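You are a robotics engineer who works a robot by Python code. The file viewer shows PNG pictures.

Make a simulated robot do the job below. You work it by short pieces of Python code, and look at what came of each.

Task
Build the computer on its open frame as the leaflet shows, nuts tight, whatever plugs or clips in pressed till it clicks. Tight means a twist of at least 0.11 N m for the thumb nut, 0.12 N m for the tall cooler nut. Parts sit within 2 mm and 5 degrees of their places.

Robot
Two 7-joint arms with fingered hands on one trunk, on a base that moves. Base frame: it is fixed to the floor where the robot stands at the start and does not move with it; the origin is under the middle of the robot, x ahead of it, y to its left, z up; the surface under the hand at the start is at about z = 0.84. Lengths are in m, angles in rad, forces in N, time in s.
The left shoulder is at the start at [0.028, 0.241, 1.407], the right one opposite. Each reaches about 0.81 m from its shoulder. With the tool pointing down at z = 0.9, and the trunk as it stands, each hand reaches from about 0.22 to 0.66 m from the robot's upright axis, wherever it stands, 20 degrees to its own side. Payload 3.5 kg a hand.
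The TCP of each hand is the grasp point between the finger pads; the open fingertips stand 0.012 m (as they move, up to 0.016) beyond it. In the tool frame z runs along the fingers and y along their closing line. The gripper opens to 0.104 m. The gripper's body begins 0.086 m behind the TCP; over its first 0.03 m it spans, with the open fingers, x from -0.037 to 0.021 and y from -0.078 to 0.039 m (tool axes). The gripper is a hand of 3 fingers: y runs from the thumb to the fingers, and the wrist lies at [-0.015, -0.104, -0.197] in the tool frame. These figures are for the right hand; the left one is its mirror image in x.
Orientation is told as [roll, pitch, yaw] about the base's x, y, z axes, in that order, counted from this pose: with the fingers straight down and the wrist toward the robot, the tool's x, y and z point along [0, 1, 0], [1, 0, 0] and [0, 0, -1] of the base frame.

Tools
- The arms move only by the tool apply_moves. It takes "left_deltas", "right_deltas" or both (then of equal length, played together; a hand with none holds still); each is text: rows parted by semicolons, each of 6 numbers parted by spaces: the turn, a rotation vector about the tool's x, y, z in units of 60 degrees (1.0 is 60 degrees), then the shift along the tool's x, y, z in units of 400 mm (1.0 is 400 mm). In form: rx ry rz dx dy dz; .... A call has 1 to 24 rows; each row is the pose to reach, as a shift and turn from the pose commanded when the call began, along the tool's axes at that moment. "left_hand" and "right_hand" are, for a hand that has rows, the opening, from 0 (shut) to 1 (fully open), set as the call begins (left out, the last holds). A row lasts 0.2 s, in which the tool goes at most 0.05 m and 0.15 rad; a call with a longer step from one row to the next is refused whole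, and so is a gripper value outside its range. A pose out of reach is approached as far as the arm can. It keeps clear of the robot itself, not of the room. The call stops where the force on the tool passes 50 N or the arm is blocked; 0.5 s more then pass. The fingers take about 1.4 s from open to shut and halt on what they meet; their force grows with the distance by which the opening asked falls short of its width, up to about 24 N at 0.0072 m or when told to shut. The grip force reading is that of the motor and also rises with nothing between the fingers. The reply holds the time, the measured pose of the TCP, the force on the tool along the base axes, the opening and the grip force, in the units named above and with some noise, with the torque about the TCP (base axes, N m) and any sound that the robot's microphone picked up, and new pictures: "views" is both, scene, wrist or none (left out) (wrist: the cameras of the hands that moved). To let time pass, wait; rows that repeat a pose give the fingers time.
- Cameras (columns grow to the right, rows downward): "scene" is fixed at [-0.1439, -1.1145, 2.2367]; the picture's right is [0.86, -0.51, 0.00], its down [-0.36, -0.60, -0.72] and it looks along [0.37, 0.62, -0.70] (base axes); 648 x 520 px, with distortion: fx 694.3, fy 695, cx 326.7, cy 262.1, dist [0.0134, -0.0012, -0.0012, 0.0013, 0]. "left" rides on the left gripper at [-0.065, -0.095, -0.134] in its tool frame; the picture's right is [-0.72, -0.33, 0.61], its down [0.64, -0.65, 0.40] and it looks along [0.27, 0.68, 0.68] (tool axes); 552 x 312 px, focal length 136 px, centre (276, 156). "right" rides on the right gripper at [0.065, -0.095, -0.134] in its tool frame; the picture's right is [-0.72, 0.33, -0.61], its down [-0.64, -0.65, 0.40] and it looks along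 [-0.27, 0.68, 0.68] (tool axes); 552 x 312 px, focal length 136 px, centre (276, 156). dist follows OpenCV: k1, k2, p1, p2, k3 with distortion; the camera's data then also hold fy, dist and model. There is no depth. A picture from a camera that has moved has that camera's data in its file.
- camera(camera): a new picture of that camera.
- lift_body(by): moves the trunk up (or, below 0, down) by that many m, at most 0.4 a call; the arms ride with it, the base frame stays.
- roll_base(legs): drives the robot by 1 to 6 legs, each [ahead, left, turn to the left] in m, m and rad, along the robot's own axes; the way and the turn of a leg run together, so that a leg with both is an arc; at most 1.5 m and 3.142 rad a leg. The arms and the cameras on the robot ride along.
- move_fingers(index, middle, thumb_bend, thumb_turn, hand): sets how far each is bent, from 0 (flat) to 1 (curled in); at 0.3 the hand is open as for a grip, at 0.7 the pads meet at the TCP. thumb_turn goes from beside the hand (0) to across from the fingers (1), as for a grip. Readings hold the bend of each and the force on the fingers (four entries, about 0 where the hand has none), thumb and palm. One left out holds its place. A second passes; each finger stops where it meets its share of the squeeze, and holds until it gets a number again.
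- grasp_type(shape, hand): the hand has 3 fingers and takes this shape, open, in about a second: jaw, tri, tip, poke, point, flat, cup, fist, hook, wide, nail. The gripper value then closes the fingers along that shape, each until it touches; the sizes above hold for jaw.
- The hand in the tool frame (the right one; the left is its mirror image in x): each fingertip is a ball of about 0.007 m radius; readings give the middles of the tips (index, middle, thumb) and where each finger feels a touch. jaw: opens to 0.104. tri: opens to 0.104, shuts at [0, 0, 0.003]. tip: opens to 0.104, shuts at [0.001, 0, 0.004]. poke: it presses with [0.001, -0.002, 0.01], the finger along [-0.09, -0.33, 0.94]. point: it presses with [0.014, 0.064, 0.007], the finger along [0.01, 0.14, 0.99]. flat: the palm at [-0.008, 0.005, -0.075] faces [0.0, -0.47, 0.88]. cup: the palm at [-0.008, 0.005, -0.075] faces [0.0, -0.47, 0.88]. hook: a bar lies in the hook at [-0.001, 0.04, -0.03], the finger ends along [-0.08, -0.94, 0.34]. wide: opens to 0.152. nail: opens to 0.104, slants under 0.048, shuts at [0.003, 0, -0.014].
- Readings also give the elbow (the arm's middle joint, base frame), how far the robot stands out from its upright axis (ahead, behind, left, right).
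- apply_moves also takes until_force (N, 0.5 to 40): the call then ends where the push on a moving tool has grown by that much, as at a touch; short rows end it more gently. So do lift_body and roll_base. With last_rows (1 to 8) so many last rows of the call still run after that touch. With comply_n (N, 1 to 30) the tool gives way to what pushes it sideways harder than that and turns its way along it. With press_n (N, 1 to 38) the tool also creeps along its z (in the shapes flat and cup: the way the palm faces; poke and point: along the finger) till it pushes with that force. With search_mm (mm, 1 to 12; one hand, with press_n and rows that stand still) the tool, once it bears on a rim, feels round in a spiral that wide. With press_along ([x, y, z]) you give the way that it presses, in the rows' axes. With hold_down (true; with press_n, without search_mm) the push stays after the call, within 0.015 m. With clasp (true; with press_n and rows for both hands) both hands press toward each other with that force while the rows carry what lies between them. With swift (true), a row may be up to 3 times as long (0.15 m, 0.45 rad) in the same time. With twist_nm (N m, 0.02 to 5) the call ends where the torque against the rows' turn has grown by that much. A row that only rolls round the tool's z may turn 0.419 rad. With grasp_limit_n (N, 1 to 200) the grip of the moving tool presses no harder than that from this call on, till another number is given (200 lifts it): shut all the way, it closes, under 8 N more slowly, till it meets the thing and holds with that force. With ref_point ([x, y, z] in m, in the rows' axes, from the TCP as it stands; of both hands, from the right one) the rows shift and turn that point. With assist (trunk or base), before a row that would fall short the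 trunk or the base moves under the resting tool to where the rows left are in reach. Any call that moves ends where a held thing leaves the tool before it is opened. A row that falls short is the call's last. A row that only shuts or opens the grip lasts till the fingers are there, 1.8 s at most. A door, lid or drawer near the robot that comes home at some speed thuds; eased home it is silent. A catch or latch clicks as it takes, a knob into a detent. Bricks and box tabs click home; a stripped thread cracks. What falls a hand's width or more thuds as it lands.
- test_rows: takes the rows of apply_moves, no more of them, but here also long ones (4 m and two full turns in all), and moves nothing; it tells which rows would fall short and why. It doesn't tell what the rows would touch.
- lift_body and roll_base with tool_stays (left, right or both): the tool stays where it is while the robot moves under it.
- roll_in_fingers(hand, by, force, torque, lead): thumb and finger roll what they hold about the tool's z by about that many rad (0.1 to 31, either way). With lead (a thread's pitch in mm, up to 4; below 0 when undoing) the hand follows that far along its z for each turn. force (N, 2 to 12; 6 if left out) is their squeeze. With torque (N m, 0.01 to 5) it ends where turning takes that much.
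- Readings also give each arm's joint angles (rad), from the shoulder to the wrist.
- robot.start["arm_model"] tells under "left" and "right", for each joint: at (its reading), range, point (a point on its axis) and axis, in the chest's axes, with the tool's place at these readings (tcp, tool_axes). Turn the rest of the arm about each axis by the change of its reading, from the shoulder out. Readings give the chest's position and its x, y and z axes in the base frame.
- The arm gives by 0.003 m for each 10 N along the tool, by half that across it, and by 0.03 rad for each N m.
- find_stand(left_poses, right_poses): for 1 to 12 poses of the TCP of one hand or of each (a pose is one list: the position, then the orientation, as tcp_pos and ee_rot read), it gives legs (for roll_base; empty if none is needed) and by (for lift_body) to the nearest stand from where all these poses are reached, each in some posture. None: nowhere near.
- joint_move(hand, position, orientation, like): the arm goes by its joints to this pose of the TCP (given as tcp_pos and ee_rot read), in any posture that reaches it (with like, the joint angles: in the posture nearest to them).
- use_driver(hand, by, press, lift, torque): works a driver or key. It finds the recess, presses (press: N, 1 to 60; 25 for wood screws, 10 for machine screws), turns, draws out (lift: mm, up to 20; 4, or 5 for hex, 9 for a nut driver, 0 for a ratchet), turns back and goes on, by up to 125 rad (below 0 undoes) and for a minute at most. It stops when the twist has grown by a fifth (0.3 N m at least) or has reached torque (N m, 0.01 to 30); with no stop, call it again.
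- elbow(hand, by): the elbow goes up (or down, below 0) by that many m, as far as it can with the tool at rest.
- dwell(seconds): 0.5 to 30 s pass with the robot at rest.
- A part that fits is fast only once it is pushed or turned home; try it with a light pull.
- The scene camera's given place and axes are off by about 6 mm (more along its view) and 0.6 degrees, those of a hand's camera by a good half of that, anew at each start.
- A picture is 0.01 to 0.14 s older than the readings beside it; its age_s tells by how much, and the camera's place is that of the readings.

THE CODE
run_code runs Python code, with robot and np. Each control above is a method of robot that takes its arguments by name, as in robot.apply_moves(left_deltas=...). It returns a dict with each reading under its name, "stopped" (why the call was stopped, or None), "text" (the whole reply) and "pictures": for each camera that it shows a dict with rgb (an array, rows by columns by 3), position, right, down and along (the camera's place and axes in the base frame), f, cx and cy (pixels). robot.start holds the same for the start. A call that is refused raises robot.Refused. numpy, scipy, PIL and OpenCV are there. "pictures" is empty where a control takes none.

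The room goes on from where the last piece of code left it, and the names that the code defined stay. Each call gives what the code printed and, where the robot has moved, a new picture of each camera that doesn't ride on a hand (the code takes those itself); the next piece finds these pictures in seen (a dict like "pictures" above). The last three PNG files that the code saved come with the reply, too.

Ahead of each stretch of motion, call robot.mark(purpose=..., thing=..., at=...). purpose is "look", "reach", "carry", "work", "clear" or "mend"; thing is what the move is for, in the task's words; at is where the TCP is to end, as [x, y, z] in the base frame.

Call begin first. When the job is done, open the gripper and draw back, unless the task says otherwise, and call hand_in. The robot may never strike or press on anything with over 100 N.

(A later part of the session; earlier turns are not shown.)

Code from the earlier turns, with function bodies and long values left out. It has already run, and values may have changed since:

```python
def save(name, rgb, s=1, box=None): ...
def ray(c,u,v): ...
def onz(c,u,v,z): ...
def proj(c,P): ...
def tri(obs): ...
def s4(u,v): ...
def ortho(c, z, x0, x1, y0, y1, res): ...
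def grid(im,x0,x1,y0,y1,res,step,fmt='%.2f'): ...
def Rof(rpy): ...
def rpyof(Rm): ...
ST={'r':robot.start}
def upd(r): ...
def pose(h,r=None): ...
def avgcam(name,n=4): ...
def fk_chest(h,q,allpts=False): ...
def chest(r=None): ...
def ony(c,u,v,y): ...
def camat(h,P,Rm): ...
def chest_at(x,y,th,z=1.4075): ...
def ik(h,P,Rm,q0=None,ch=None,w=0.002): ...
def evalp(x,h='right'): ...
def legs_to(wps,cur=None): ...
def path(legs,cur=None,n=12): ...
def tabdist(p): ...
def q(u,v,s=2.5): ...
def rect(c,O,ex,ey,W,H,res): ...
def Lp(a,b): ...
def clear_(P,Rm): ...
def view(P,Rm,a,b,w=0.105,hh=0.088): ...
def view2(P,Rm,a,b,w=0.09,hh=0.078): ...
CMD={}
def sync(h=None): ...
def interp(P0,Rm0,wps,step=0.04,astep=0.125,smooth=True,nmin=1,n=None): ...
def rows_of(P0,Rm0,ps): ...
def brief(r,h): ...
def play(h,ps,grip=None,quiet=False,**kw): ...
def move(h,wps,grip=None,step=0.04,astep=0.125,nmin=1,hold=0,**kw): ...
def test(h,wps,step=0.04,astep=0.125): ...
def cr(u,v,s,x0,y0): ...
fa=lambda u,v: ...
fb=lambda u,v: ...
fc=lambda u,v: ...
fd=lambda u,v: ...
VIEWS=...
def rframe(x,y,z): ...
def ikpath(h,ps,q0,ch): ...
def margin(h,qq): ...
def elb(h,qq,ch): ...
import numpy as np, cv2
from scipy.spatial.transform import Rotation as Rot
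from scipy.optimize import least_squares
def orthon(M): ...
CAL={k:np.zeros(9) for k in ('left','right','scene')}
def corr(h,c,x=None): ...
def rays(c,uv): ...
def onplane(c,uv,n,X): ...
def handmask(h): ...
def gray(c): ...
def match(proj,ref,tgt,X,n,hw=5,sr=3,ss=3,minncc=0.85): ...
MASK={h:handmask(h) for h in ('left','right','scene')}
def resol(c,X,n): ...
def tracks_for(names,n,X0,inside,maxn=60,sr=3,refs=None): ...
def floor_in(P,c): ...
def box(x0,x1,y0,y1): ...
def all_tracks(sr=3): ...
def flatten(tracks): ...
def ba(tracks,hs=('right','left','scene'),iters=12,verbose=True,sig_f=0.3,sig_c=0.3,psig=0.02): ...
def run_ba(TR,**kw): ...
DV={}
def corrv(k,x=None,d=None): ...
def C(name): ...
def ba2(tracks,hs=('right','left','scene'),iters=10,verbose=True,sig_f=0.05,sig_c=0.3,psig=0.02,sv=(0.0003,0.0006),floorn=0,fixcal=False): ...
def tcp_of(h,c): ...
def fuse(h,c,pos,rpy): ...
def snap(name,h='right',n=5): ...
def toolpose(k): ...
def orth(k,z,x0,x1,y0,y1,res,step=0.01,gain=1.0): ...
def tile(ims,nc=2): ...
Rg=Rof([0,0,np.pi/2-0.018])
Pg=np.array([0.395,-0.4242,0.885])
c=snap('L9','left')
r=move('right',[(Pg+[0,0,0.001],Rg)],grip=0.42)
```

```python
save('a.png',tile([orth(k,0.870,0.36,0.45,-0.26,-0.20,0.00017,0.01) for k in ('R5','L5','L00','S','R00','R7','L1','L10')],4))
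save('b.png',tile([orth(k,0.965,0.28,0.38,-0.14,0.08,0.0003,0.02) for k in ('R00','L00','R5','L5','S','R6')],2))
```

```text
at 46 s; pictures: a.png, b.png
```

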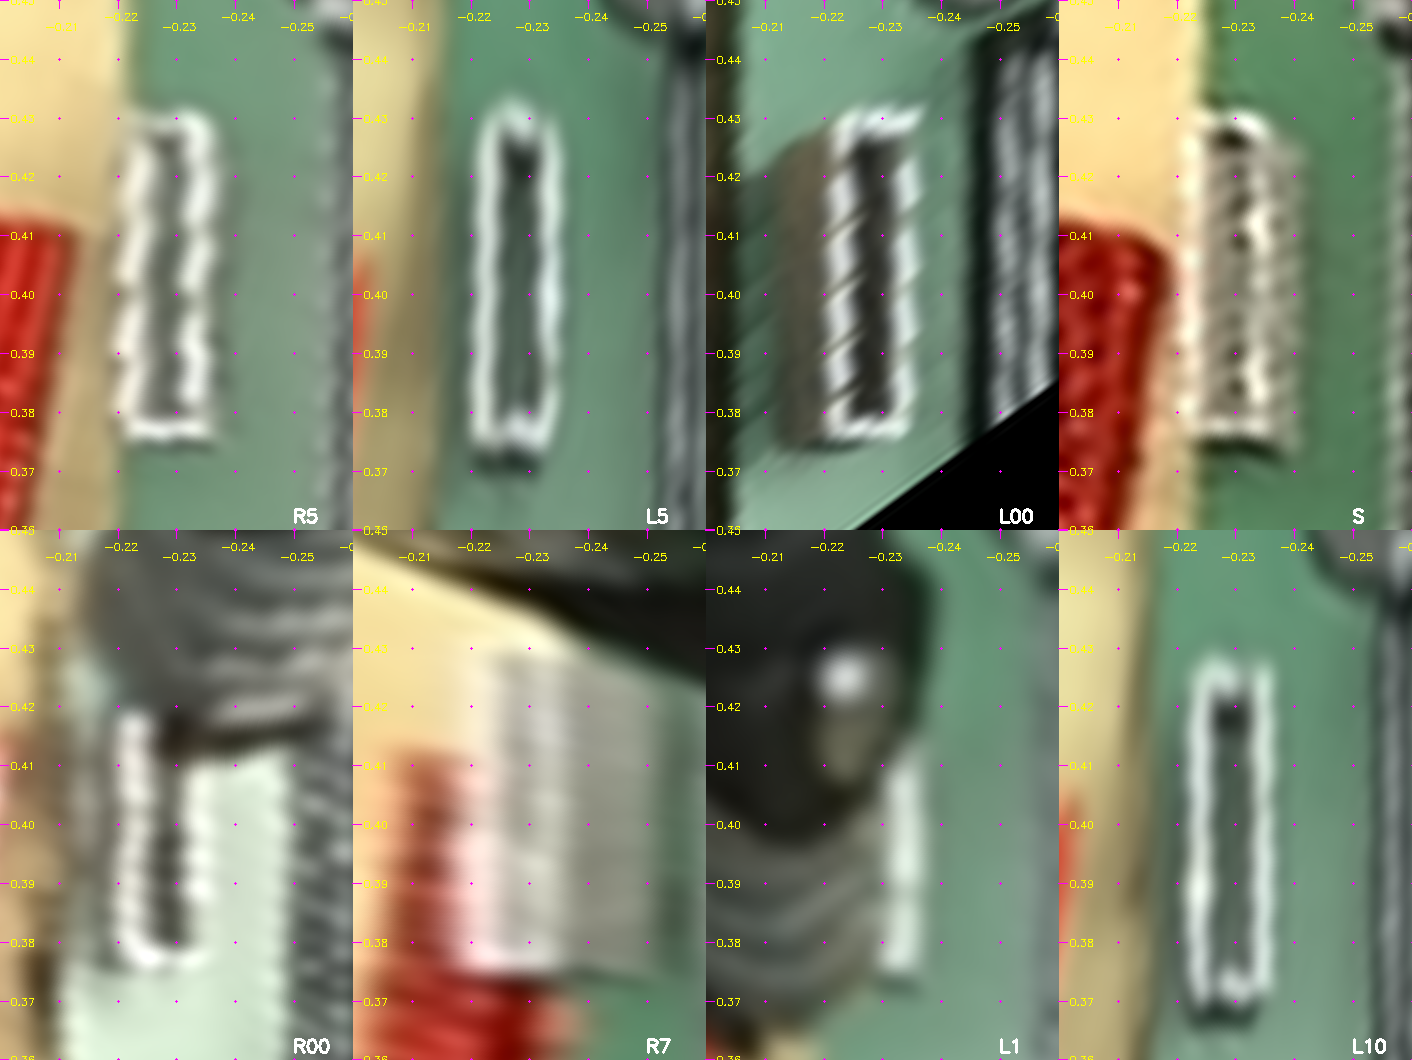

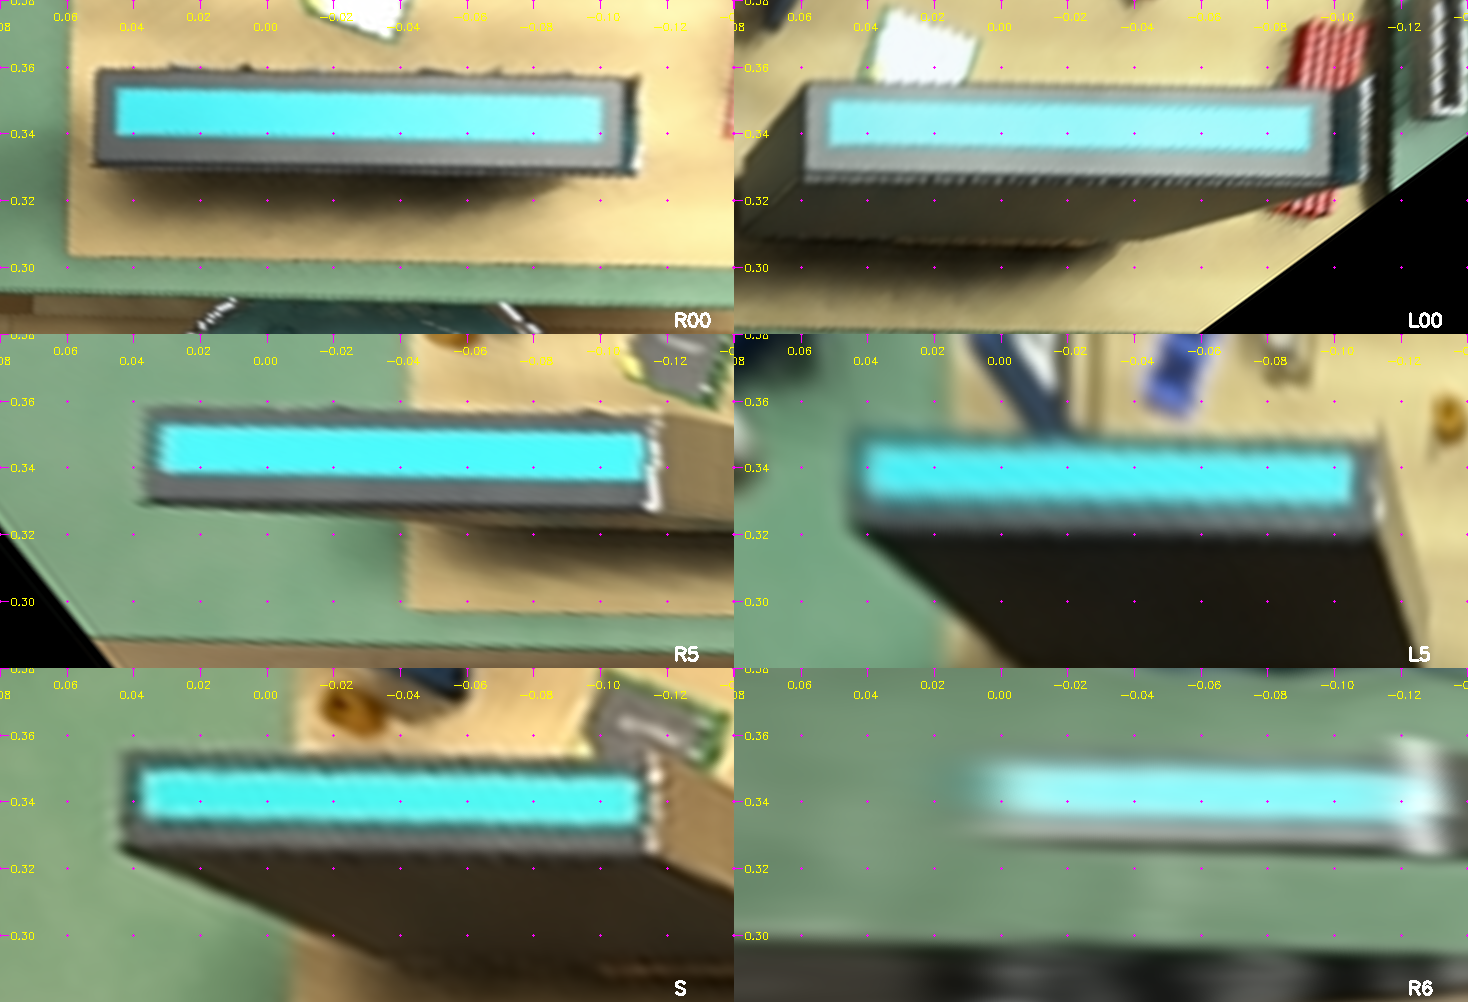

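```python
Rl=Rof([0,0,-np.pi/2-0.012]); Pl=np.array([0.3995,-0.2285,0.872]); Pr=np.array([0.3935,-0.4258,0.884])
qr=np.array(ST['r']['right_joint angles']); ql=np.array(ST['r']['left_joint angles'])
for cz in (1.385,1.33,1.29):
    for nm,bx,by,d in (('pick',0.0,-0.327,[0,0,0]),('up',0.0,-0.327,[0.05,0,0.14]),('place',0.05,0.585,[0.182,0.913,0.005]),('placeup',0.05,0.585,[0.182,0.913,0.06])):
        ch=chest_at(bx,by,0,cz); d=np.array(d)
        a=ikpath('right',[(Pr+d,Rg)]*2,np.array([0.5,0.6,-0.8,1.5,1.3,-1.1,-1.1]),ch)[-1]
        b=ikpath('left',[(Pl+d,Rl)]*2,np.array([0.5,0.6,-0.8,1.5,1.3,-1.1,-1.1]),ch)[-1]
        print(cz,nm,round(a[1],4),a[0].round(2),round(b[1],4),b[0].round(2),elb('left',b[0],ch).round(2))
print(robot.find_stand(left_poses=[[*(Pl+[0.182,0.913,0]),0,0,-1.57]],right_poses=[[*(Pr+[0.182,0.913,0]),0,0,1.57]])['text'])
```

```text
1.385 pick 0.0 [ 0.51  0.45 -0.87  1.37  1.24 -1.07 -1.11] 0.0 [ 0.53  0.41 -0.88  1.27  1.26 -1.07 -1.2 ] [0.18 0.01 1.14]
1.385 up 0.0 [ 0.75  0.48 -0.82  1.52  1.32 -1.32 -0.89] 0.0 [ 0.76  0.46 -0.83  1.45  1.33 -1.32 -0.96] [0.23 0.03 1.19]
1.385 place 0.0067 [ 0.99 -0.   -0.75  0.2   1.4  -1.09 -1.73] 0.0165 [ 0.97 -0.   -0.72  0.2   1.36 -1.07 -1.77] [0.34 0.81 1.23]
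1.385 placeup 0.0 [ 0.93  0.17 -0.81  0.67  1.36 -1.22 -1.41] 0.0 [ 1.    0.07 -0.78  0.4   1.38 -1.21 -1.59] [0.34 0.83 1.23]
1.33 pick 0.0 [ 0.55  0.51 -0.85  1.55  1.23 -1.16 -0.96] 0.0 [ 0.57  0.48 -0.86  1.47  1.25 -1.16 -1.04] [0.19 0.03 1.1 ]
1.33 up 0.0 [ 0.83  0.51 -0.79  1.61  1.37 -1.41 -0.78] 0.0 [ 0.84  0.49 -0.8   1.55  1.37 -1.41 -0.85] [0.24 0.04 1.15]
1.33 place 0.0 [ 0.93  0.17 -0.81  0.67  1.36 -1.22 -1.41] 0.0 [ 1.    0.07 -0.78  0.4   1.38 -1.21 -1.59] [0.34 0.83 1.18]
1.33 placeup 0.0 [ 0.94  0.26 -0.82  0.92  1.36 -1.3  -1.22] 0.0 [ 0.97  0.21 -0.81  0.79  1.37 -1.3  -1.33] [0.33 0.87 1.17]
1.29 pick 0.0 [ 0.59  0.55 -0.83  1.66  1.25 -1.23 -0.86] 0.0 [ 0.6   0.52 -0.85  1.59  1.26 -1.22 -0.94] [0.19 0.05 1.07]
1.29 up 0.0 [ 0.9   0.52 -0.78  1.65  1.41 -1.47 -0.71] 0.0 [ 0.9   0.5  -0.79  1.6   1.41 -1.47 -0.78] [0.25 0.04 1.13]
1.29 place 0.0 [ 0.93  0.24 -0.82  0.87  1.35 -1.28 -1.26] 0.0 [ 0.97  0.19 -0.81  0.72  1.37 -1.28 -1.38] [0.33 0.86 1.13]
1.29 placeup 0.0 [ 0.98  0.3  -0.81  1.03  1.37 -1.37 -1.12] 0.0 [ 0.99  0.26 -0.81  0.92  1.37 -1.37 -1.22] [0.33 0.88 1.14]
legs: [[0.6, 0.6, 0.0], [0.0, 0.0, -0.262]]
by: -0.2
at 46 s; pictures: scene
```

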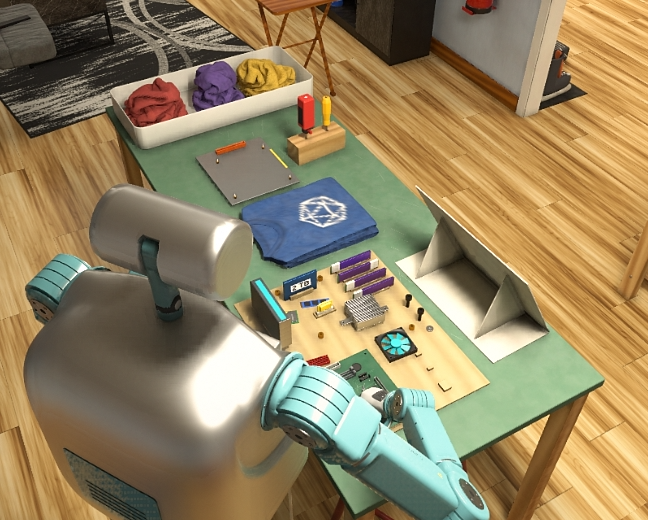

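```python
lg=legs_to([(0.0,-0.327,0.0)]); print(lg)
robot.mark(purpose='reach',thing='mainboard',at=Pl.tolist())
r=upd(robot.roll_base(legs=lg,tool_stays='right')); brief(r,'right'); brief(r,'left'); print(r['robot x, y, heading'],r['right_joint angles']); sync()
wp=[(np.array([0.392,-0.21,1.0]),Rof([0,0,-1.25])),(Pl+[0,0,0.04],Rl)]
print(test('left',wp))
if not r['stopped']:
    r=move('left',wp,grip=0.18); print(r['left_fingertips'],r['left_joint angles'])
    c=snap('L11','left'); save('l.png',c['rgb'],5,(150,60,400,280))
```

```text
[[0.03499902022238733, 0.09040787654668538, -0.54]]
t 50.8 stop: None | P [ 0.3936 -0.4279  0.8839] rpy [0.003 0.    1.538] F [0.9, 0.7, -1.2] T [0.03, -0.03, 0.0] w 0.0432 gf 0.1 [0.1, 0.0, 0.1, 0.0, 0.0, 0.0]
t 50.8 stop: None | P [ 0.3589 -0.1265  1.1055] rpy [ 0.     0.001 -0.009] F [-0.2, -0.4, 0.3] T [-0.01, -0.03, 0.02] w 0.1037 gf 0.1 [0.0, 0.1, 0.0, 0.0, 0.0, 0.0]
[0.004, -0.3279, -0.007] [0.572, 0.478, -0.974, 1.367, 1.295, -1.005, -1.075]
every row is in reach
left fingertips at the last pose, as now bent (base frame): [[0.392, -0.287, 0.91], [0.409, -0.288, 0.909], [0.399, -0.17, 0.911]]
t 53.7 stop: None | P [ 0.3982 -0.2304  0.9101] rpy [-0.002 -0.003 -1.58 ] F [-0.4, 0.2, -0.3] T [0.01, 0.03, 0.01] w 0.0184 gf 0.1 [0.0, 0.0, 0.0, 0.1, 0.0, 0.0]
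    left joints allow a turn about the tool's z of : [2.269, -1.396]
[[-0.0058, 0.0162, 0.004], [0.0106, 0.0159, 0.0037], [0.0007, -0.018, 0.0025]] [0.405, 0.333, -0.567, 1.447, 1.059, -1.316, -1.154]
at 54 s; pictures: scene, l.png
```

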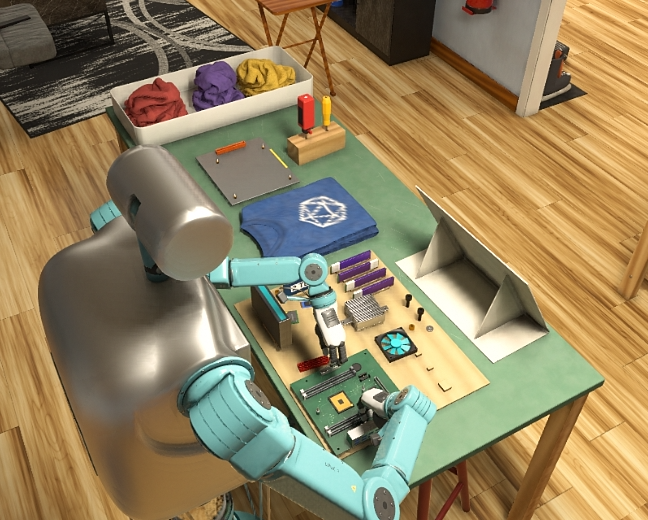

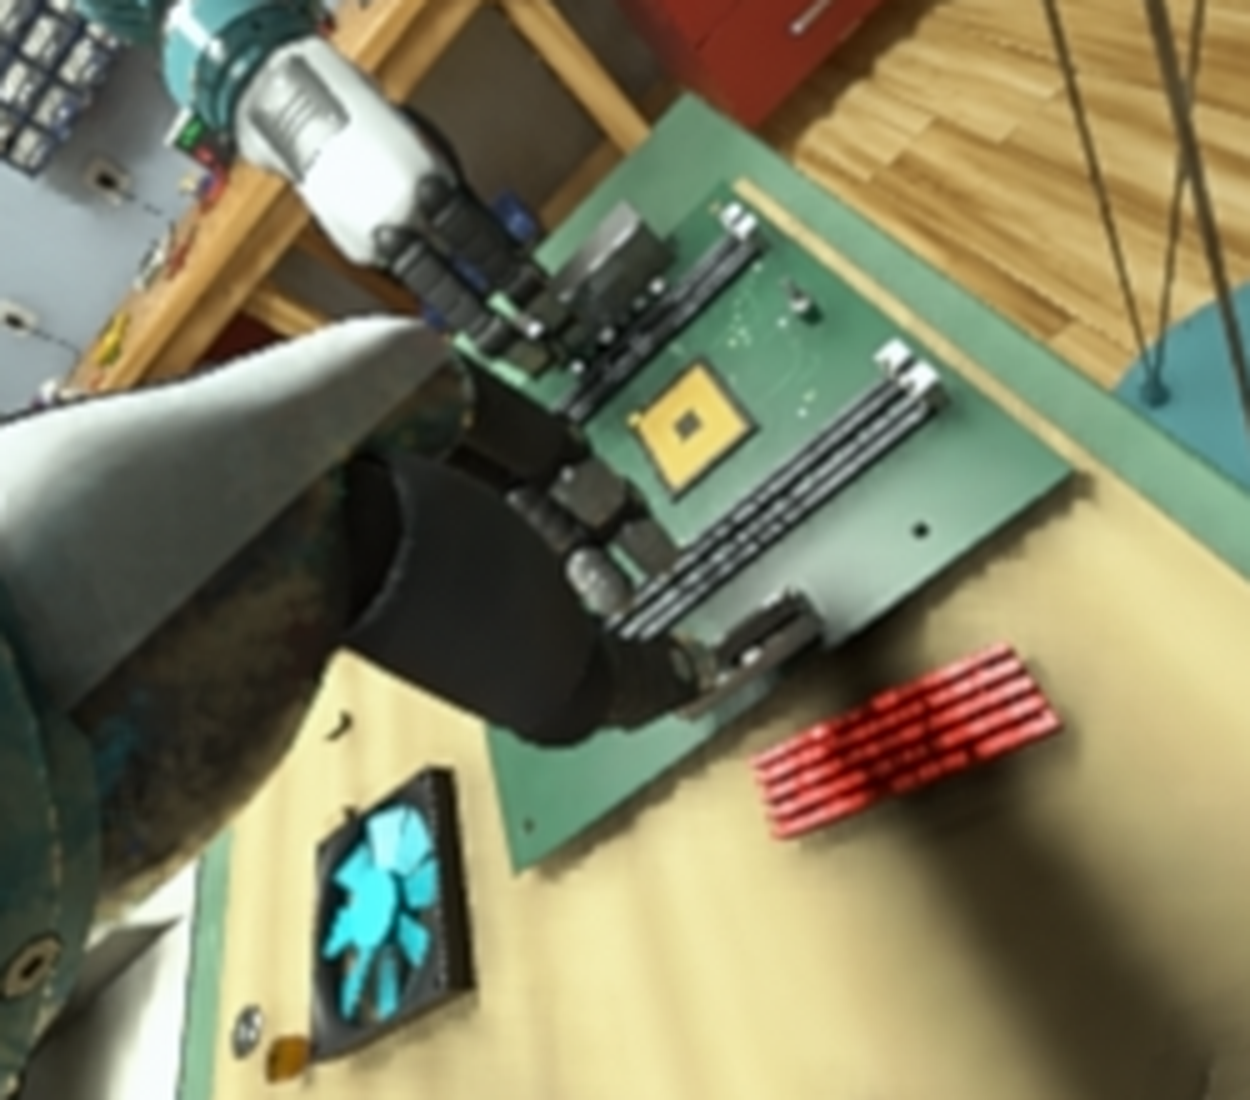

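```python
from scipy.ndimage import map_coordinates
def samp(img,uv):
    sh=uv.shape[:-1]; u=uv.reshape(-1,2).astype(np.float32)
    return np.stack([map_coordinates(img[...,j],[u[:,1],u[:,0]],order=3,mode='nearest',prefilter=False) for j in range(img.shape[2])],-1).reshape(*sh,-1)
def spl(k):
    c=VIEWS[k][1]
    if 'spl' not in c:
        from scipy.ndimage import spline_filter
        c['spl']=np.stack([spline_filter(np.asarray(c['rgb'],float)[...,j],3) for j in range(3)],-1)
    return c['spl']
def find_edges(k,c,A,B,R,usemask=True,w=None,thr=6):
    a,b=proj(c,np.array([A,B])); Lg=np.linalg.norm(b-a)
    if min((A-c['position'])@c['along'],(B-c['position'])@c['along'])<0.01 or Lg<1.0: return np.zeros(0),np.zeros((0,2))
    n=int(np.clip(Lg/2,2,60)); t=(np.arange(n)+0.5)/n; uv=proj(c,A+t[:,None]*(B-A)); d=(b-a)/Lg; nn=np.array([-d[1],d[0]])
    H,W=spl(k).shape[:2]; ok=(uv[:,0]>3)&(uv[:,1]>3)&(uv[:,0]<W-4)&(uv[:,1]<H-4)
    if usemask:
        M=VIEWS[k][1].get('mask',MASK[c['h']]); ok[ok]&=M[uv[ok,1].round().astype(int),uv[ok,0].round().astype(int)]==0
    t=t[ok];uv=uv[ok]
    if not len(t): return t,uv
    s=np.arange(-R-1.25,R+1.26,0.125); al_=np.array([-1,0,1.])*min(1,Lg/n/2)
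    Pf=samp(spl(k),uv[:,None,None,:]+s[None,:,None,None]*nn+al_[None,None,:,None]*d).mean(2)
    G=np.gradient(Pf,0.125,axis=1); G=np.linalg.norm(G,axis=2) if w is None else np.abs(G@np.array(w))
    T=[];U=[]
    for i in range(len(t)):
        g=G[i]; pk=np.where((g[1:-1]>=g[:-2])&(g[1:-1]>g[2:])&(np.abs(s[1:-1])<=R))[0]+1
        if not len(pk): continue
        j=pk[np.argmax(g[pk]*np.exp(-0.5*(s[pk]/(R*0.8))**2))]
        if g[j]<thr: continue
        lo=j;hi=j
        while lo>0 and g[lo-1]<=g[lo] and g[lo-1]>0.5*g[j]: lo-=1
        while hi<len(g)-1 and g[hi+1]<=g[hi] and g[hi+1]>0.5*g[j]: hi+=1
        ww=g[lo:hi+1]-0.5*g[j]; T.append(t[i]); U.append(uv[i]+nn*(ww@s[lo:hi+1])/ww.sum())
    return np.array(T),np.array(U).reshape(-1,2)
def efit(model,p0,free,views,Rs=(2.5,1.5,1.2),prior=None,usemask=True,verbose=True,camfn=None,fs=0.25,thr=6):
    # model(p,k)-> {name:(A,B)}; p dict
    p=dict(p0); cs={k:C(k) for k in views}
    for R in Rs:
        obs=[]
        for k in views:
            for nm,sg in model(p,k).items():
                t,uv=find_edges(k,cs[k],sg[0],sg[1],R,usemask,sg[2] if len(sg)>2 else None,thr)
                if len(t): obs.append((k,nm,uv))
        def f(x,det=False):
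            pp=dict(p); pp.update(zip(free,x)); ms={k:model(pp,k) for k in views}; out=[]
            for k,nm,uv in obs:
                sg=ms[k].get(nm)
                if sg is None: out.append(np.zeros(len(uv))); continue
                a,b=proj(cs[k],np.array(sg[:2])); d=(b-a)/np.linalg.norm(b-a); out.append((uv-a)@np.array([-d[1],d[0]]))
            if det: return out
            pr=[0.25*(pp[n]-v[0])/v[1] for n,v in (prior or {}).items()]
            return np.concatenate(out+[np.array(pr)])
        s=least_squares(f,[p[n] for n in free],loss='cauchy',f_scale=fs,x_scale=1e-3,diff_step=None); p.update(zip(free,s.x))
    J=s.jac; sd=np.sqrt(np.diag(np.linalg.pinv(J.T@J)))*0.35
    if verbose:
        print('n',len(s.fun),'med px',np.median(np.abs(s.fun)).round(3),' '.join('%s=%.4f(%.1f)'%(n,p[n],e*1e3) for n,e in zip(free,sd)))
        if verbose>1: print([(k,nm,len(r),float(np.median(r).round(2))) for (k,nm,_),r in zip(obs,f(s.x,True))])
    return p
def overlay(k,segs,s=6,box=None,pts=(),pad=14,col=(255,0,255),gam=1.0,cam=None):
    c=cam or C(k); uv=np.concatenate([proj(c,np.array(sg[:2])) for sg in segs.values()]+[proj(c,np.array(pts))]*bool(len(pts)))
    H,W=c['rgb'].shape[:2]
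    if box is None: box=(max(0,int(uv[:,0].min()-pad)),max(0,int(uv[:,1].min()-pad)),min(W,int(uv[:,0].max()+pad)),min(H,int(uv[:,1].max()+pad)))
    if s>50: s=max(1,int(s/max(box[2]-box[0],box[3]-box[1])))
    im=255*(np.clip(np.asarray(c['rgb'],np.float32),0,255)/255)**gam
    im=np.clip(cv2.resize(im[box[1]:box[3],box[0]:box[2]],None,fx=s,fy=s,interpolation=cv2.INTER_CUBIC),0,255).astype(np.uint8)
    tf=lambda u:tuple(int(round(v*16)) for v in np.clip((u-np.array(box[:2])+0.5)*s-0.5,-1e5,1e5))
    for sg in segs.values():
        a,b=proj(c,np.array(sg[:2])); cv2.line(im,tf(a),tf(b),col,1,cv2.LINE_AA,4)
    for P in pts: cv2.circle(im,tf(proj(c,P)[0]),32,(255,0,0),-1,cv2.LINE_AA,4)
    cv2.putText(im,'%s %d,%d x%d'%(k,box[0],box[1],s),(4,14),0,0.45,(255,255,255),1)
    return im
def Tof(p,pre=''): return np.array([p[pre+'x'],p[pre+'y'],p[pre+'z']]),Rot.from_euler('xyz',[p.get(pre+'rx',0),p.get(pre+'ry',0),p[pre+'a']]).as_matrix()
def rectsegs(nm,x0,x1,y0,y1,z,cut=0.1):
    Q=np.array([[x0,y0,z],[x1,y0,z],[x1,y1,z],[x0,y1,z]]); o={}
    for i,s_ in enumerate(('-y','+x','+y','-x')):
        A,B=Q[i],Q[(i+1)%4]; o[nm+s_]=(A+(B-A)*cut,B+(A-B)*cut)
    return o
def circsegs(nm,x,y,z,r,n=10,a0=0,a1=2*np.pi):
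    t=np.linspace(a0,a1,n+1); r=r/np.cos((a1-a0)/n/2)**(2/3); Q=np.stack([x+r*np.cos(t),y+r*np.sin(t),np.full(n+1,z)],1); return {nm+str(i):(Q[i],Q[i+1]) for i in range(n)}
def xf(segs,T): return {n:(T[0]+T[1]@s[0],T[0]+T[1]@s[1],*s[2:]) for n,s in segs.items()}
def board_model(p,k=None):
    T=Tof(p); o=rectsegs('o',-p['hx'],p['hx'],-p['hy'],p['hy'],0,0.02)
    if k:
        cp=T[1].T@(C(k)['position']-T[0])
        if cp[1]>-p['hy']+0.03: o['o-y']=(np.array([0.02,-p['hy'],0]),np.array([0.10,-p['hy'],0]))
    o.update(rectsegs('g',p['sx']-p['gx'],p['sx']+p['gx'],p['sy']-p['gy'],p['sy']+p['gy'],p['gz'],0.17))
    o.update(rectsegs('d',p['sx']-p['dx'],p['sx']+p['dx'],p['sy']-p['dy'],p['sy']+p['dy'],p['gz'],0.2))
    o.update(circsegs('b',p['bx'],p['by'],p['bz'],p['br'],8,-2.0,2.0))
    return xf(o,T)
pb=dict(x=0.4037,y=-0.327,z=0.861,a=-0.018,rx=0,ry=0,hx=0.1085,hy=0.1085,sx=-0.027,sy=0.005,gx=0.019,gy=0.023,gz=0.0015,dx=0.005,dy=0.006,bx=0.058,by=0.073,bz=0.002,br=0.0115)
pb=efit(board_model,pb,[n for n in pb if n not in('rx','ry')],['R1','L1','R5','L5','R6','R7','S','L00'],verbose=1)
save('a.png',tile([overlay(k,board_model(pb,k),700) for k in ('R1','R5','L5','R7')]))
```

```text
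n 1232 med px 0.115 x=0.4065(0.1) y=-0.3259(0.1) z=0.8580(0.1) a=-0.0167(0.6) hx=0.1098(0.1) hy=0.1099(0.1) sx=-0.0303(0.1) sy=0.0040(0.1) gx=0.0181(0.1) gy=0.0215(0.1) gz=0.0040(0.2) dx=0.0050(0.2) dy=0.0062(0.2) bx=0.0557(0.3) by=0.0719(0.2) bz=0.0030(0.3) br=0.0127(0.2)
Traceback (most recent call last):
  File "code37", line 92, in <module>
    save('a.png',tile([overlay(k,board_model(pb,k),700) for k in ('R1','R5','L5','R7')]))
                       ~~~~~~~^^^^^^^^^^^^^^^^^^^^^^^^^
  File "code37", line 60, in overlay
    c=cam or C(k); uv=np.concatenate([proj(c,np.array(sg[:2])) for sg in segs.values()]+[proj(c,np.array(pts))]*bool(len(pts)))
                                                                                         ~~~~^^^^^^^^^^^^^^^^^
  File "code2", line 16, in proj
    P=np.atleast_2d(P)-np.array(c['position'])
      ~~~~~~~~~~~~~~~~^~~~~~~~~~~~~~~~~~~~~~~~
ValueError: operands could not be broadcast together with shapes (1,0) (3,)
at 54 s; pictures: none, as the robot has not moved
```

```python
_ov=overlay
def overlay(k,segs,s=6,box=None,pts=(),pad=14,col=(255,0,255),gam=1.0,cam=None):
    c=cam or C(k); al_=[np.array(sg[:2]) for sg in segs.values()]+([np.array(pts)] if len(pts) else []); uv=proj(c,np.concatenate(al_))
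    H,W=c['rgb'].shape[:2]
    if box is None: box=(max(0,int(uv[:,0].min()-pad)),max(0,int(uv[:,1].min()-pad)),min(W,int(uv[:,0].max()+pad)),min(H,int(uv[:,1].max()+pad)))
    if s>50: s=max(1,int(s/max(box[2]-box[0],box[3]-box[1])))
    im=255*(np.clip(np.asarray(c['rgb'],np.float32),0,255)/255)**gam
    im=np.clip(cv2.resize(im[box[1]:box[3],box[0]:box[2]],None,fx=s,fy=s,interpolation=cv2.INTER_CUBIC),0,255).astype(np.uint8)
    tf=lambda u:tuple(int(round(v*16)) for v in np.clip((u-np.array(box[:2])+0.5)*s-0.5,-1e5,1e5))
    for sg in segs.values():
        a,b=proj(c,np.array(sg[:2])); cv2.line(im,tf(a),tf(b),col,1,cv2.LINE_AA,4)
    for P in pts: cv2.circle(im,tf(proj(c,P)[0]),32,(255,0,0),-1,cv2.LINE_AA,4)
    cv2.putText(im,'%s %d,%d x%d'%(k,box[0],box[1],s),(4,14),0,0.45,(255,255,255),1)
    return im
def campos(k):
    h,c=VIEWS[k]; corr(h,c) if 'W0' not in c else None
    return np.array(c['position'])+c['W0']@(CAL[h][:3]+DV.get(k,np.zeros(6))[:3])
def board_model(p,k=None):
    T=Tof(p); o=rectsegs('o',-p['hx'],p['hx'],-p['hy'],p['hy'],0,0.02)
    if k:
        cp=T[1].T@(campos(k)-T[0])
        if cp[1]>-p['hy']+0.03: o['o-y']=(np.array([0.02,-p['hy'],0]),np.array([0.10,-p['hy'],0]))
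        for nm,vis in (('o-y',cp[1]<-p['hy']),('o+y',cp[1]>p['hy']),('o-x',cp[0]<-p['hx']),('o+x',cp[0]>p['hx'])):
            if vis: o[nm]=tuple(v-[0,0,p['th']] for v in o[nm])
    o.update(rectsegs('g',p['sx']-p['gx'],p['sx']+p['gx'],p['sy']-p['gy'],p['sy']+p['gy'],p['gz'],0.17))
    o.update(rectsegs('d',p['sx']-p['dx'],p['sx']+p['dx'],p['sy']-p['dy'],p['sy']+p['dy'],p['gz'],0.2))
    o.update(circsegs('b',p['bx'],p['by'],p['bz'],p['br'],8,-2.0,2.0))
    return xf(o,T)
pb['th']=0.002; pb['z']=0.860; pb['gz']=0.002; pb['bz']=0.001
V0=['R1','L1','R5','L5','R6','R7','S','L00']
pb=efit(board_model,pb,[n for n in pb if n not in('rx','ry')],V0,verbose=1)
def blob(k,P,r=2.5,it=4):
    c=C(k); u=proj(c,P)[0]; g=np.arange(-r-1.5,r+1.51,0.25); U,V=np.meshgrid(g,g); rr=np.hypot(U,V)
    for _ in range(it):
        I=samp(spl(k),np.stack([U+u[0],V+u[1]],-1)); bg=np.median(I[(rr>r)&(rr<r+1.5)],0); d=np.linalg.norm(I-bg,axis=2)*(rr<=r)
        w=np.maximum(d-0.35*d.max(),0); u=u+np.array([(w*U).sum(),(w*V).sum()])/w.sum()
    return u,d.max()
H0={'nr':(0.3062,-0.4228),'fr':(0.5015,-0.4263),'fl':(0.5045,-0.2312),'nl':(0.3375,-0.2275)}
T=Tof(pb)
for n,xy in H0.items():
    for k in V0:
        c=C(k); P=np.r_[xy,pb['z']]; u=proj(c,P)[0]
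        if 4<u[0]<c['rgb'].shape[1]-5 and 4<u[1]<c['rgb'].shape[0]-5 and not MASK[c['h']][int(u[1]),int(u[0])]:
            u,a=blob(k,P); print(n,k,(T[1].T@(onz(c,*u,pb['z']-0.0005)-T[0])*1e3).round(1),round(a))
save('a.png',tile([overlay(k,board_model(pb,k),700) for k in ('R1','R5','L5','R7')]))
```

```text
n 1234 med px 0.111 x=0.4065(0.1) y=-0.3259(0.1) z=0.8578(0.2) a=-0.0167(0.6) hx=0.1099(0.1) hy=0.1100(0.1) sx=-0.0303(0.2) sy=0.0040(0.1) gx=0.0181(0.1) gy=0.0215(0.1) gz=0.0043(0.3) dx=0.0050(0.2) dy=0.0062(0.2) bx=0.0556(0.3) by=0.0719(0.2) bz=0.0032(0.4) br=0.0127(0.2) th=-0.0005(0.4)
nr R1 [-97.8 -97.9  -0.5] 249
nr L1 [-97.9 -98.3  -0.5] 177
nr R5 [-98.1 -98.   -0.5] 219
nr R6 [-98.3 -97.8  -0.5] 140
nr R7 [-98.  -96.2  -0.5] 87
nr S [-97.8 -97.4  -0.5] 236
fr R1 [ 98.7 -97.9  -0.5] 110
fr L1 [104.2 -98.6  -0.5] 119
fr L5 [ 99.5 -97.7  -0.5] 71
fr R6 [ 98.8 -97.8  -0.5] 116
fr R7 [ 99.6 -97.2  -0.5] 115
fr S [ 98.5 -97.5  -0.5] 196
fl R1 [98.6 98.6 -0.5] 130
fl R5 [98.3 98.5 -0.5] 73
fl L5 [105.1  98.6  -0.5] 98
fl S [98.8 99.2 -0.5] 81
fl L00 [99.2 96.4 -0.5] 99
nl L1 [-69.8  98.3  -0.5] 121
nl R5 [-69.5  99.3  -0.5] 69
nl L5 [-69.6  97.9  -0.5] 137
nl R6 [-71.  116.7  -0.5] 136
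nl R7 [-73.5 107.4  -0.5] 54
nl S [-69.6  98.7  -0.5] 175
at 54 s; pictures: a.png
```

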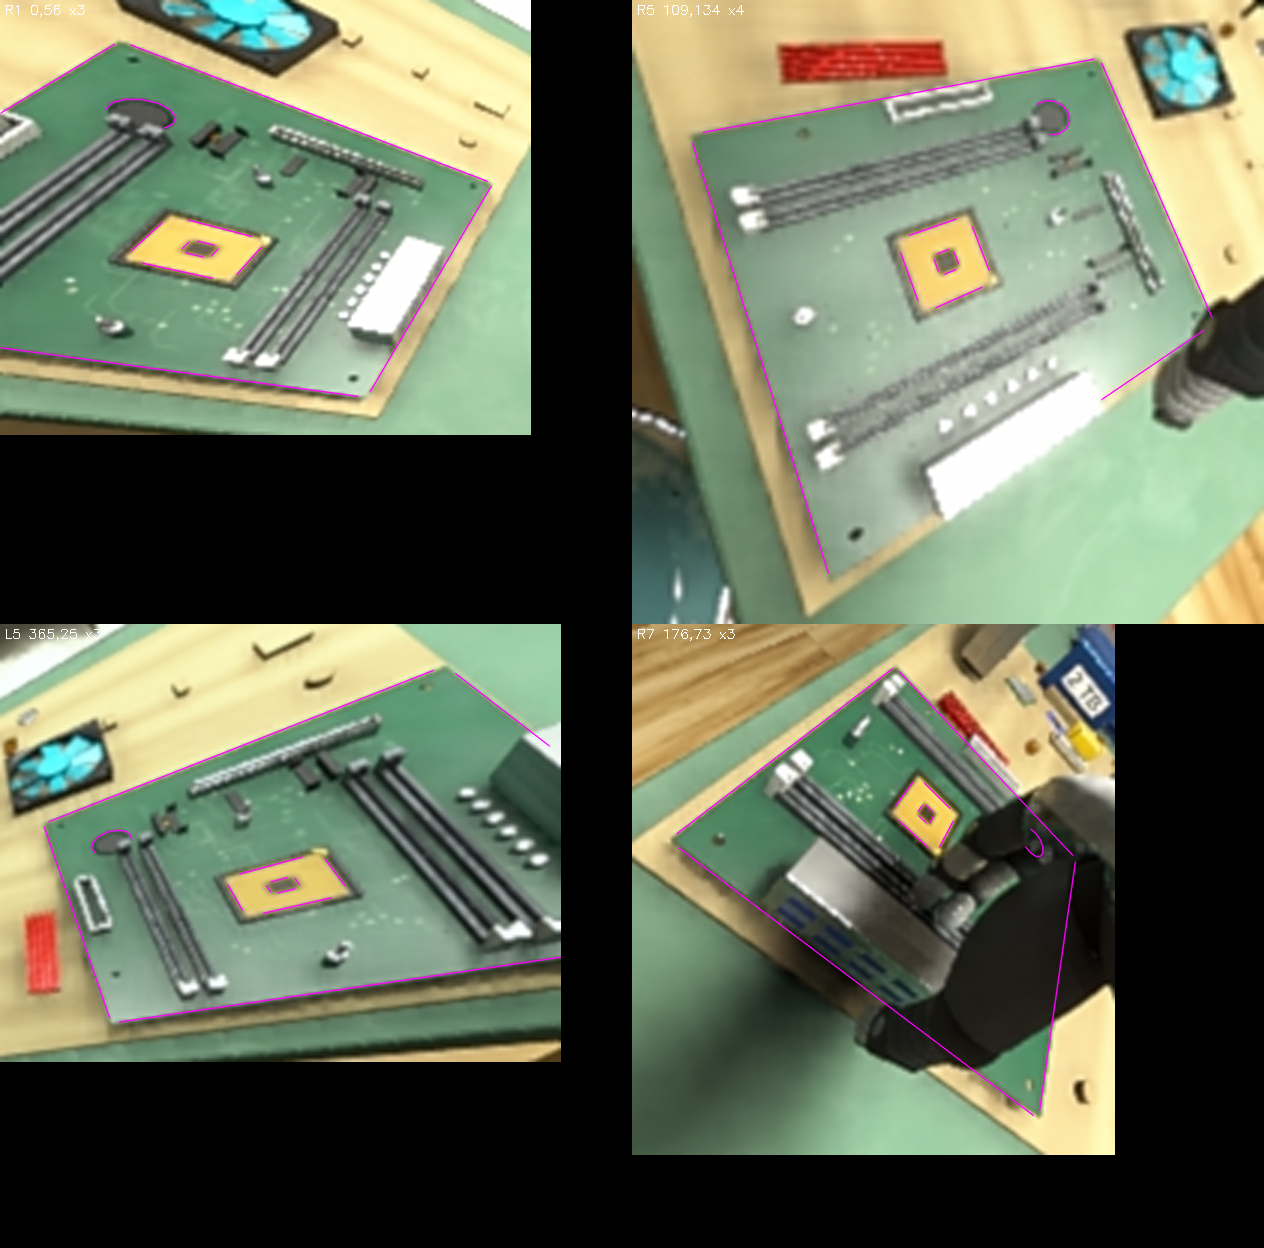

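```python
pb['th']=0.0; HOLES={'nr':(-0.098,-0.098),'fr':(0.098,-0.098),'fl':(0.098,0.098),'nl':(-0.070,0.098)}
snap('R11'); snap('S11','scene')
p1=dict(pb,x=pb['x']-0.003,y=pb['y']-0.002,a=-0.012)
p1=efit(board_model,p1,['x','y','z','a'],['R10','L10','L11','R11','S11'])
for k in ['R10','L10','L11','R11','S11']: efit(board_model,p1,['x','y','a'],[k])
T0=Tof(pb); T1=Tof(p1)
sockb=T0[1].T@(np.array([0.4035,-0.2283,0.87])-T0[0]); iob=T0[1].T@(np.array([0.374,-0.4238,0.89])-T0[0]); print(sockb,iob)
Pl=T1[0]+T1[1]@np.array([-0.004,0.098,0]); Pl[2]=0.8698; Pr=T1[0]+T1[1]@np.array([-0.010,-0.098,0]); Pr[2]=0.881
Rl=Rof([0,0,-np.pi/2+p1['a']]); Rg=Rof([0,0,np.pi/2+p1['a']])
print(Pl,Pr); print('left now',toolpose('L11')[0],CMD['left'][0],'right now',toolpose('R11')[0],CMD['right'][0])
```

```text
n 743 med px 0.263 x=0.4040(0.1) y=-0.3269(0.1) z=0.8577(0.1) a=-0.0072(0.7)
n 122 med px 0.062 x=0.4040(0.1) y=-0.3267(0.1) a=-0.0059(1.2)
n 205 med px 0.074 x=0.4031(0.1) y=-0.3272(0.1) a=-0.0056(1.4)
n 99 med px 0.088 x=0.4045(0.1) y=-0.3283(0.1) a=-0.0044(1.5)
n 121 med px 0.088 x=0.4039(0.1) y=-0.3267(0.2) a=-0.0072(1.2)
n 196 med px 0.091 x=0.4048(0.1) y=-0.3267(0.1) a=-0.0072(1.5)
[-0.0047  0.0976  0.0122] [-0.0309 -0.0984  0.0322]
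[ 0.4007 -0.2289  0.8698] [ 0.3933 -0.4249  0.881 ]
left now [ 0.398  -0.2305  0.9112] [ 0.3995 -0.2285  0.912 ] right now [ 0.3942 -0.428   0.8838] [ 0.3936 -0.4279  0.8839]
at 54 s; pictures: none, as the robot has not moved
```

```python
def resync(k): CMD[VIEWS[k][0]]=toolpose(k)
def move2(wl,wr,gl=None,gr=None,step=0.04,astep=0.125,nmin=1,hold=0,**kw):
    n=max(len(interp(*CMD['left'],wl,step,astep)),len(interp(*CMD['right'],wr,step,astep)),nmin)
    a=interp(*CMD['left'],wl,step,astep,n=n); b=interp(*CMD['right'],wr,step,astep,n=n); a+=[a[-1]]*hold; b+=[b[-1]]*hold
    return play2(a,b,gl,gr,**kw)
def play2(a,b,gl=None,gr=None,**kw):
    assert len(a)<=24
    args=dict(left_deltas=rows_of(*CMD['left'],a),right_deltas=rows_of(*CMD['right'],b))
    if gl is not None: args['left_hand']=float(gl)
    if gr is not None: args['right_hand']=float(gr)
    r=upd(robot.apply_moves(**args,**kw))
    if r['stopped']: sync()
    else: CMD['left']=a[-1]; CMD['right']=b[-1]
    brief(r,'left'); brief1(r,'right'); return r
def brief1(r,h): print('   ',h,'P',np.round(r[h+'_tcp_pos'],4),'rpy',np.round(r[h+'_ee_rot'],3),'F',r[h+'_wrist_force'],'T',r[h+'_ft_torque'],'w',r[h+'_gripper_width'],'gf',r[h+'_finger_force'],r[h+'_finger forces'])
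resync('L11'); resync('R11')
Pl[1]=-0.2286
robot.mark(purpose='reach',thing='mainboard',at=Pl.tolist())
r=move2([(Pl+[0,0,0.018],Rl),(Pl,Rl)],[(Pr,Rg)],step=0.012)
if max(r['left_finger forces'])<2 and abs(r['left_wrist_force'][2])<3:
    r=move2([(Pl,Rl)],[(Pr,Rg)],gl=0,gr=0)
    print(r['left_fingertips'],r['right_fingertips'])
snap('L12','left'); snap('R12')
p2=efit(board_model,p1,['x','y','z','a','rx','ry'],['L12','R12'])
save('a.png',tile([overlay(k,board_model(p2,k),700) for k in ('L12','R12')]))
```

```text
t 54.9 stop: None | P [ 0.4008 -0.2265  0.8718] rpy [ 0.004  0.005 -1.579] F [-0.5, 0.1, -0.9] T [-0.01, 0.02, -0.02] w 0.0184 gf 0.0 [0.0, 0.0, 0.0, 0.0, 0.0, 0.0]
    left joints allow a turn about the tool's z of : [1.222, -1.222]
    right joints allow a turn about the tool's z of : [1.92, -1.571]
    right P [ 0.393  -0.4252  0.8815] rpy [ 0.004 -0.001  1.56 ] F [0.4, -0.2, 0.2] T [0.02, 0.01, 0.0] w 0.0432 gf 0.1 [0.0, 0.0, 0.0, 0.0, 0.0, 0.0]
t 56.4 stop: None | P [ 0.4011 -0.2269  0.8723] rpy [ 0.006  0.005 -1.577] F [0.5, -2.0, -0.1] T [-0.04, 0.0, 0.02] w 0.0073 gf 23.7 [13.7, 8.9, 0.0, 0.0, 20.3, 0.0]
    left_mean force : [0.21, -1.21, 0.27]
    left_touch : [[-0.0065, 0.0074, 0.004], [0.0103, 0.0071, 0.0041], [-0.001, -0.0058, 0.0033]]
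    right_mean force : [-0.18, 0.89, 0.11]
    right_touch : [[0.0061, 0.0118, 0.0041], [-0.0116, 0.0121, 0.0045], [0.0006, -0.0121, 0.002]]
    left joints allow a turn about the tool's z of : [1.222, -1.222]
    right joints allow a turn about the tool's z of : [1.92, -1.571]
    right P [ 0.3931 -0.4248  0.8812] rpy [ 0.004 -0.001  1.56 ] F [1.5, 2.5, -0.6] T [0.05, -0.01, 0.03] w 0.0199 gf 23.8 [12.8, 6.9, 0.0, 0.0, 17.0, 0.0]
[[-0.0068, 0.011, 0.0041], [0.0099, 0.0113, 0.0044], [-0.0013, -0.0098, 0.0023]] [[0.006, 0.0165, 0.005], [-0.011, 0.0169, 0.0038], [-0.0001, -0.0166, 0.002]]
n 219 med px 0.125 x=0.4044(0.1) y=-0.3261(0.1) z=0.8585(0.2) a=-0.0036(1.1) rx=0.0009(1.8) ry=-0.0013(2.4)
at 56 s; pictures: scene, a.png
```

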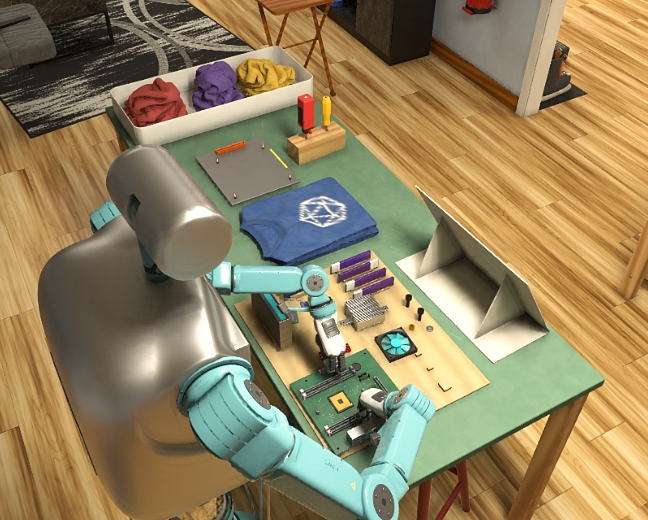

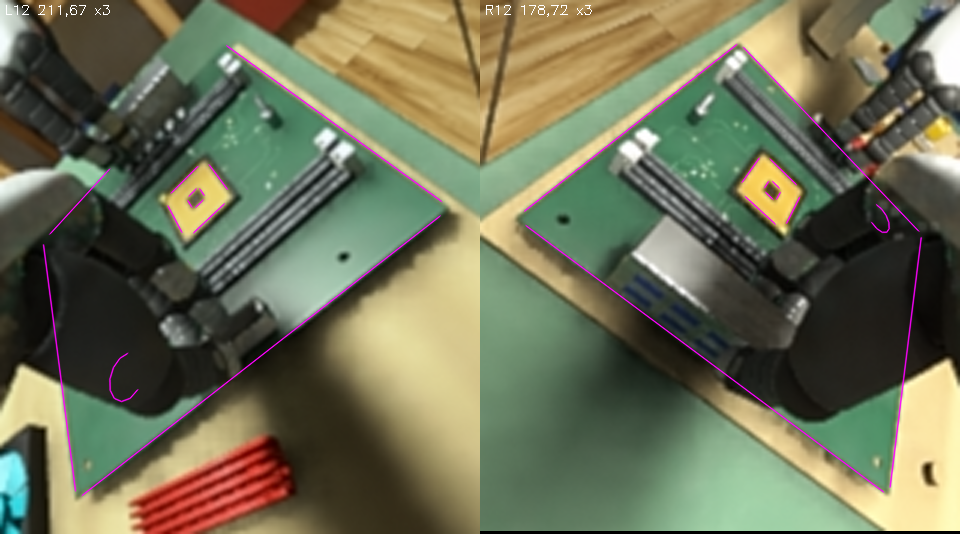

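```python
robot.mark(purpose='carry',thing='mainboard',at=[0.575,0.49,0.885])
def shift2(d,**kw):
    d=np.array(d); return move2([(CMD['left'][0]+d,CMD['left'][1])],[(CMD['right'][0]+d,CMD['right'][1])],**kw)
r=shift2([0,0,0.024],step=0.008); print(r['left_fingertips'],r['right_fingertips'])
snap('L13','left'); snap('R13')
p3=efit(board_model,dict(p2,z=p2['z']+0.023),['x','y','z','a','rx','ry'],['L13','R13'])
save('a.png',tile([overlay(k,board_model(p3,k),700) for k in ('L13','R13')]))
```

```text
t 57.4 stop: None | P [ 0.3998 -0.2275  0.8944] rpy [ 0.004  0.006 -1.577] F [0.6, -1.9, -1.4] T [0.03, -0.03, -0.03] w 0.0072 gf 23.8 [13.3, 8.5, 0.1, 0.0, 19.0, 0.1]
    left_touch : [[-0.0072, 0.0069, 0.0039], [0.0102, 0.0068, 0.005], [-0.0008, -0.006, 0.0033]]
    right_touch : [[0.0068, 0.0124, 0.0039], [-0.0098, 0.0118, 0.004], [0.001, -0.0116, 0.0013]]
    left joints allow a turn about the tool's z of : [2.094, -1.396]
    right joints allow a turn about the tool's z of : [2.094, -2.269]
    right P [ 0.3942 -0.4251  0.9045] rpy [ 0.002 -0.001  1.559] F [1.0, 2.1, -3.0] T [-0.03, -0.03, -0.02] w 0.0179 gf 23.6 [15.0, 8.4, 0.1, 0.1, 21.4, 0.0]
[[-0.0068, 0.011, 0.0041], [0.0099, 0.0113, 0.0044], [-0.0013, -0.0098, 0.0023]] [[0.0069, 0.0163, 0.0042], [-0.01, 0.0175, 0.0039], [0.0007, -0.0167, 0.0022]]
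n 218 med px 0.08 x=0.4032(0.1) y=-0.3268(0.1) z=0.8809(0.1) a=-0.0060(0.8) rx=-0.0094(1.8) ry=0.0005(2.0)
at 57 s; pictures: scene, a.png
```

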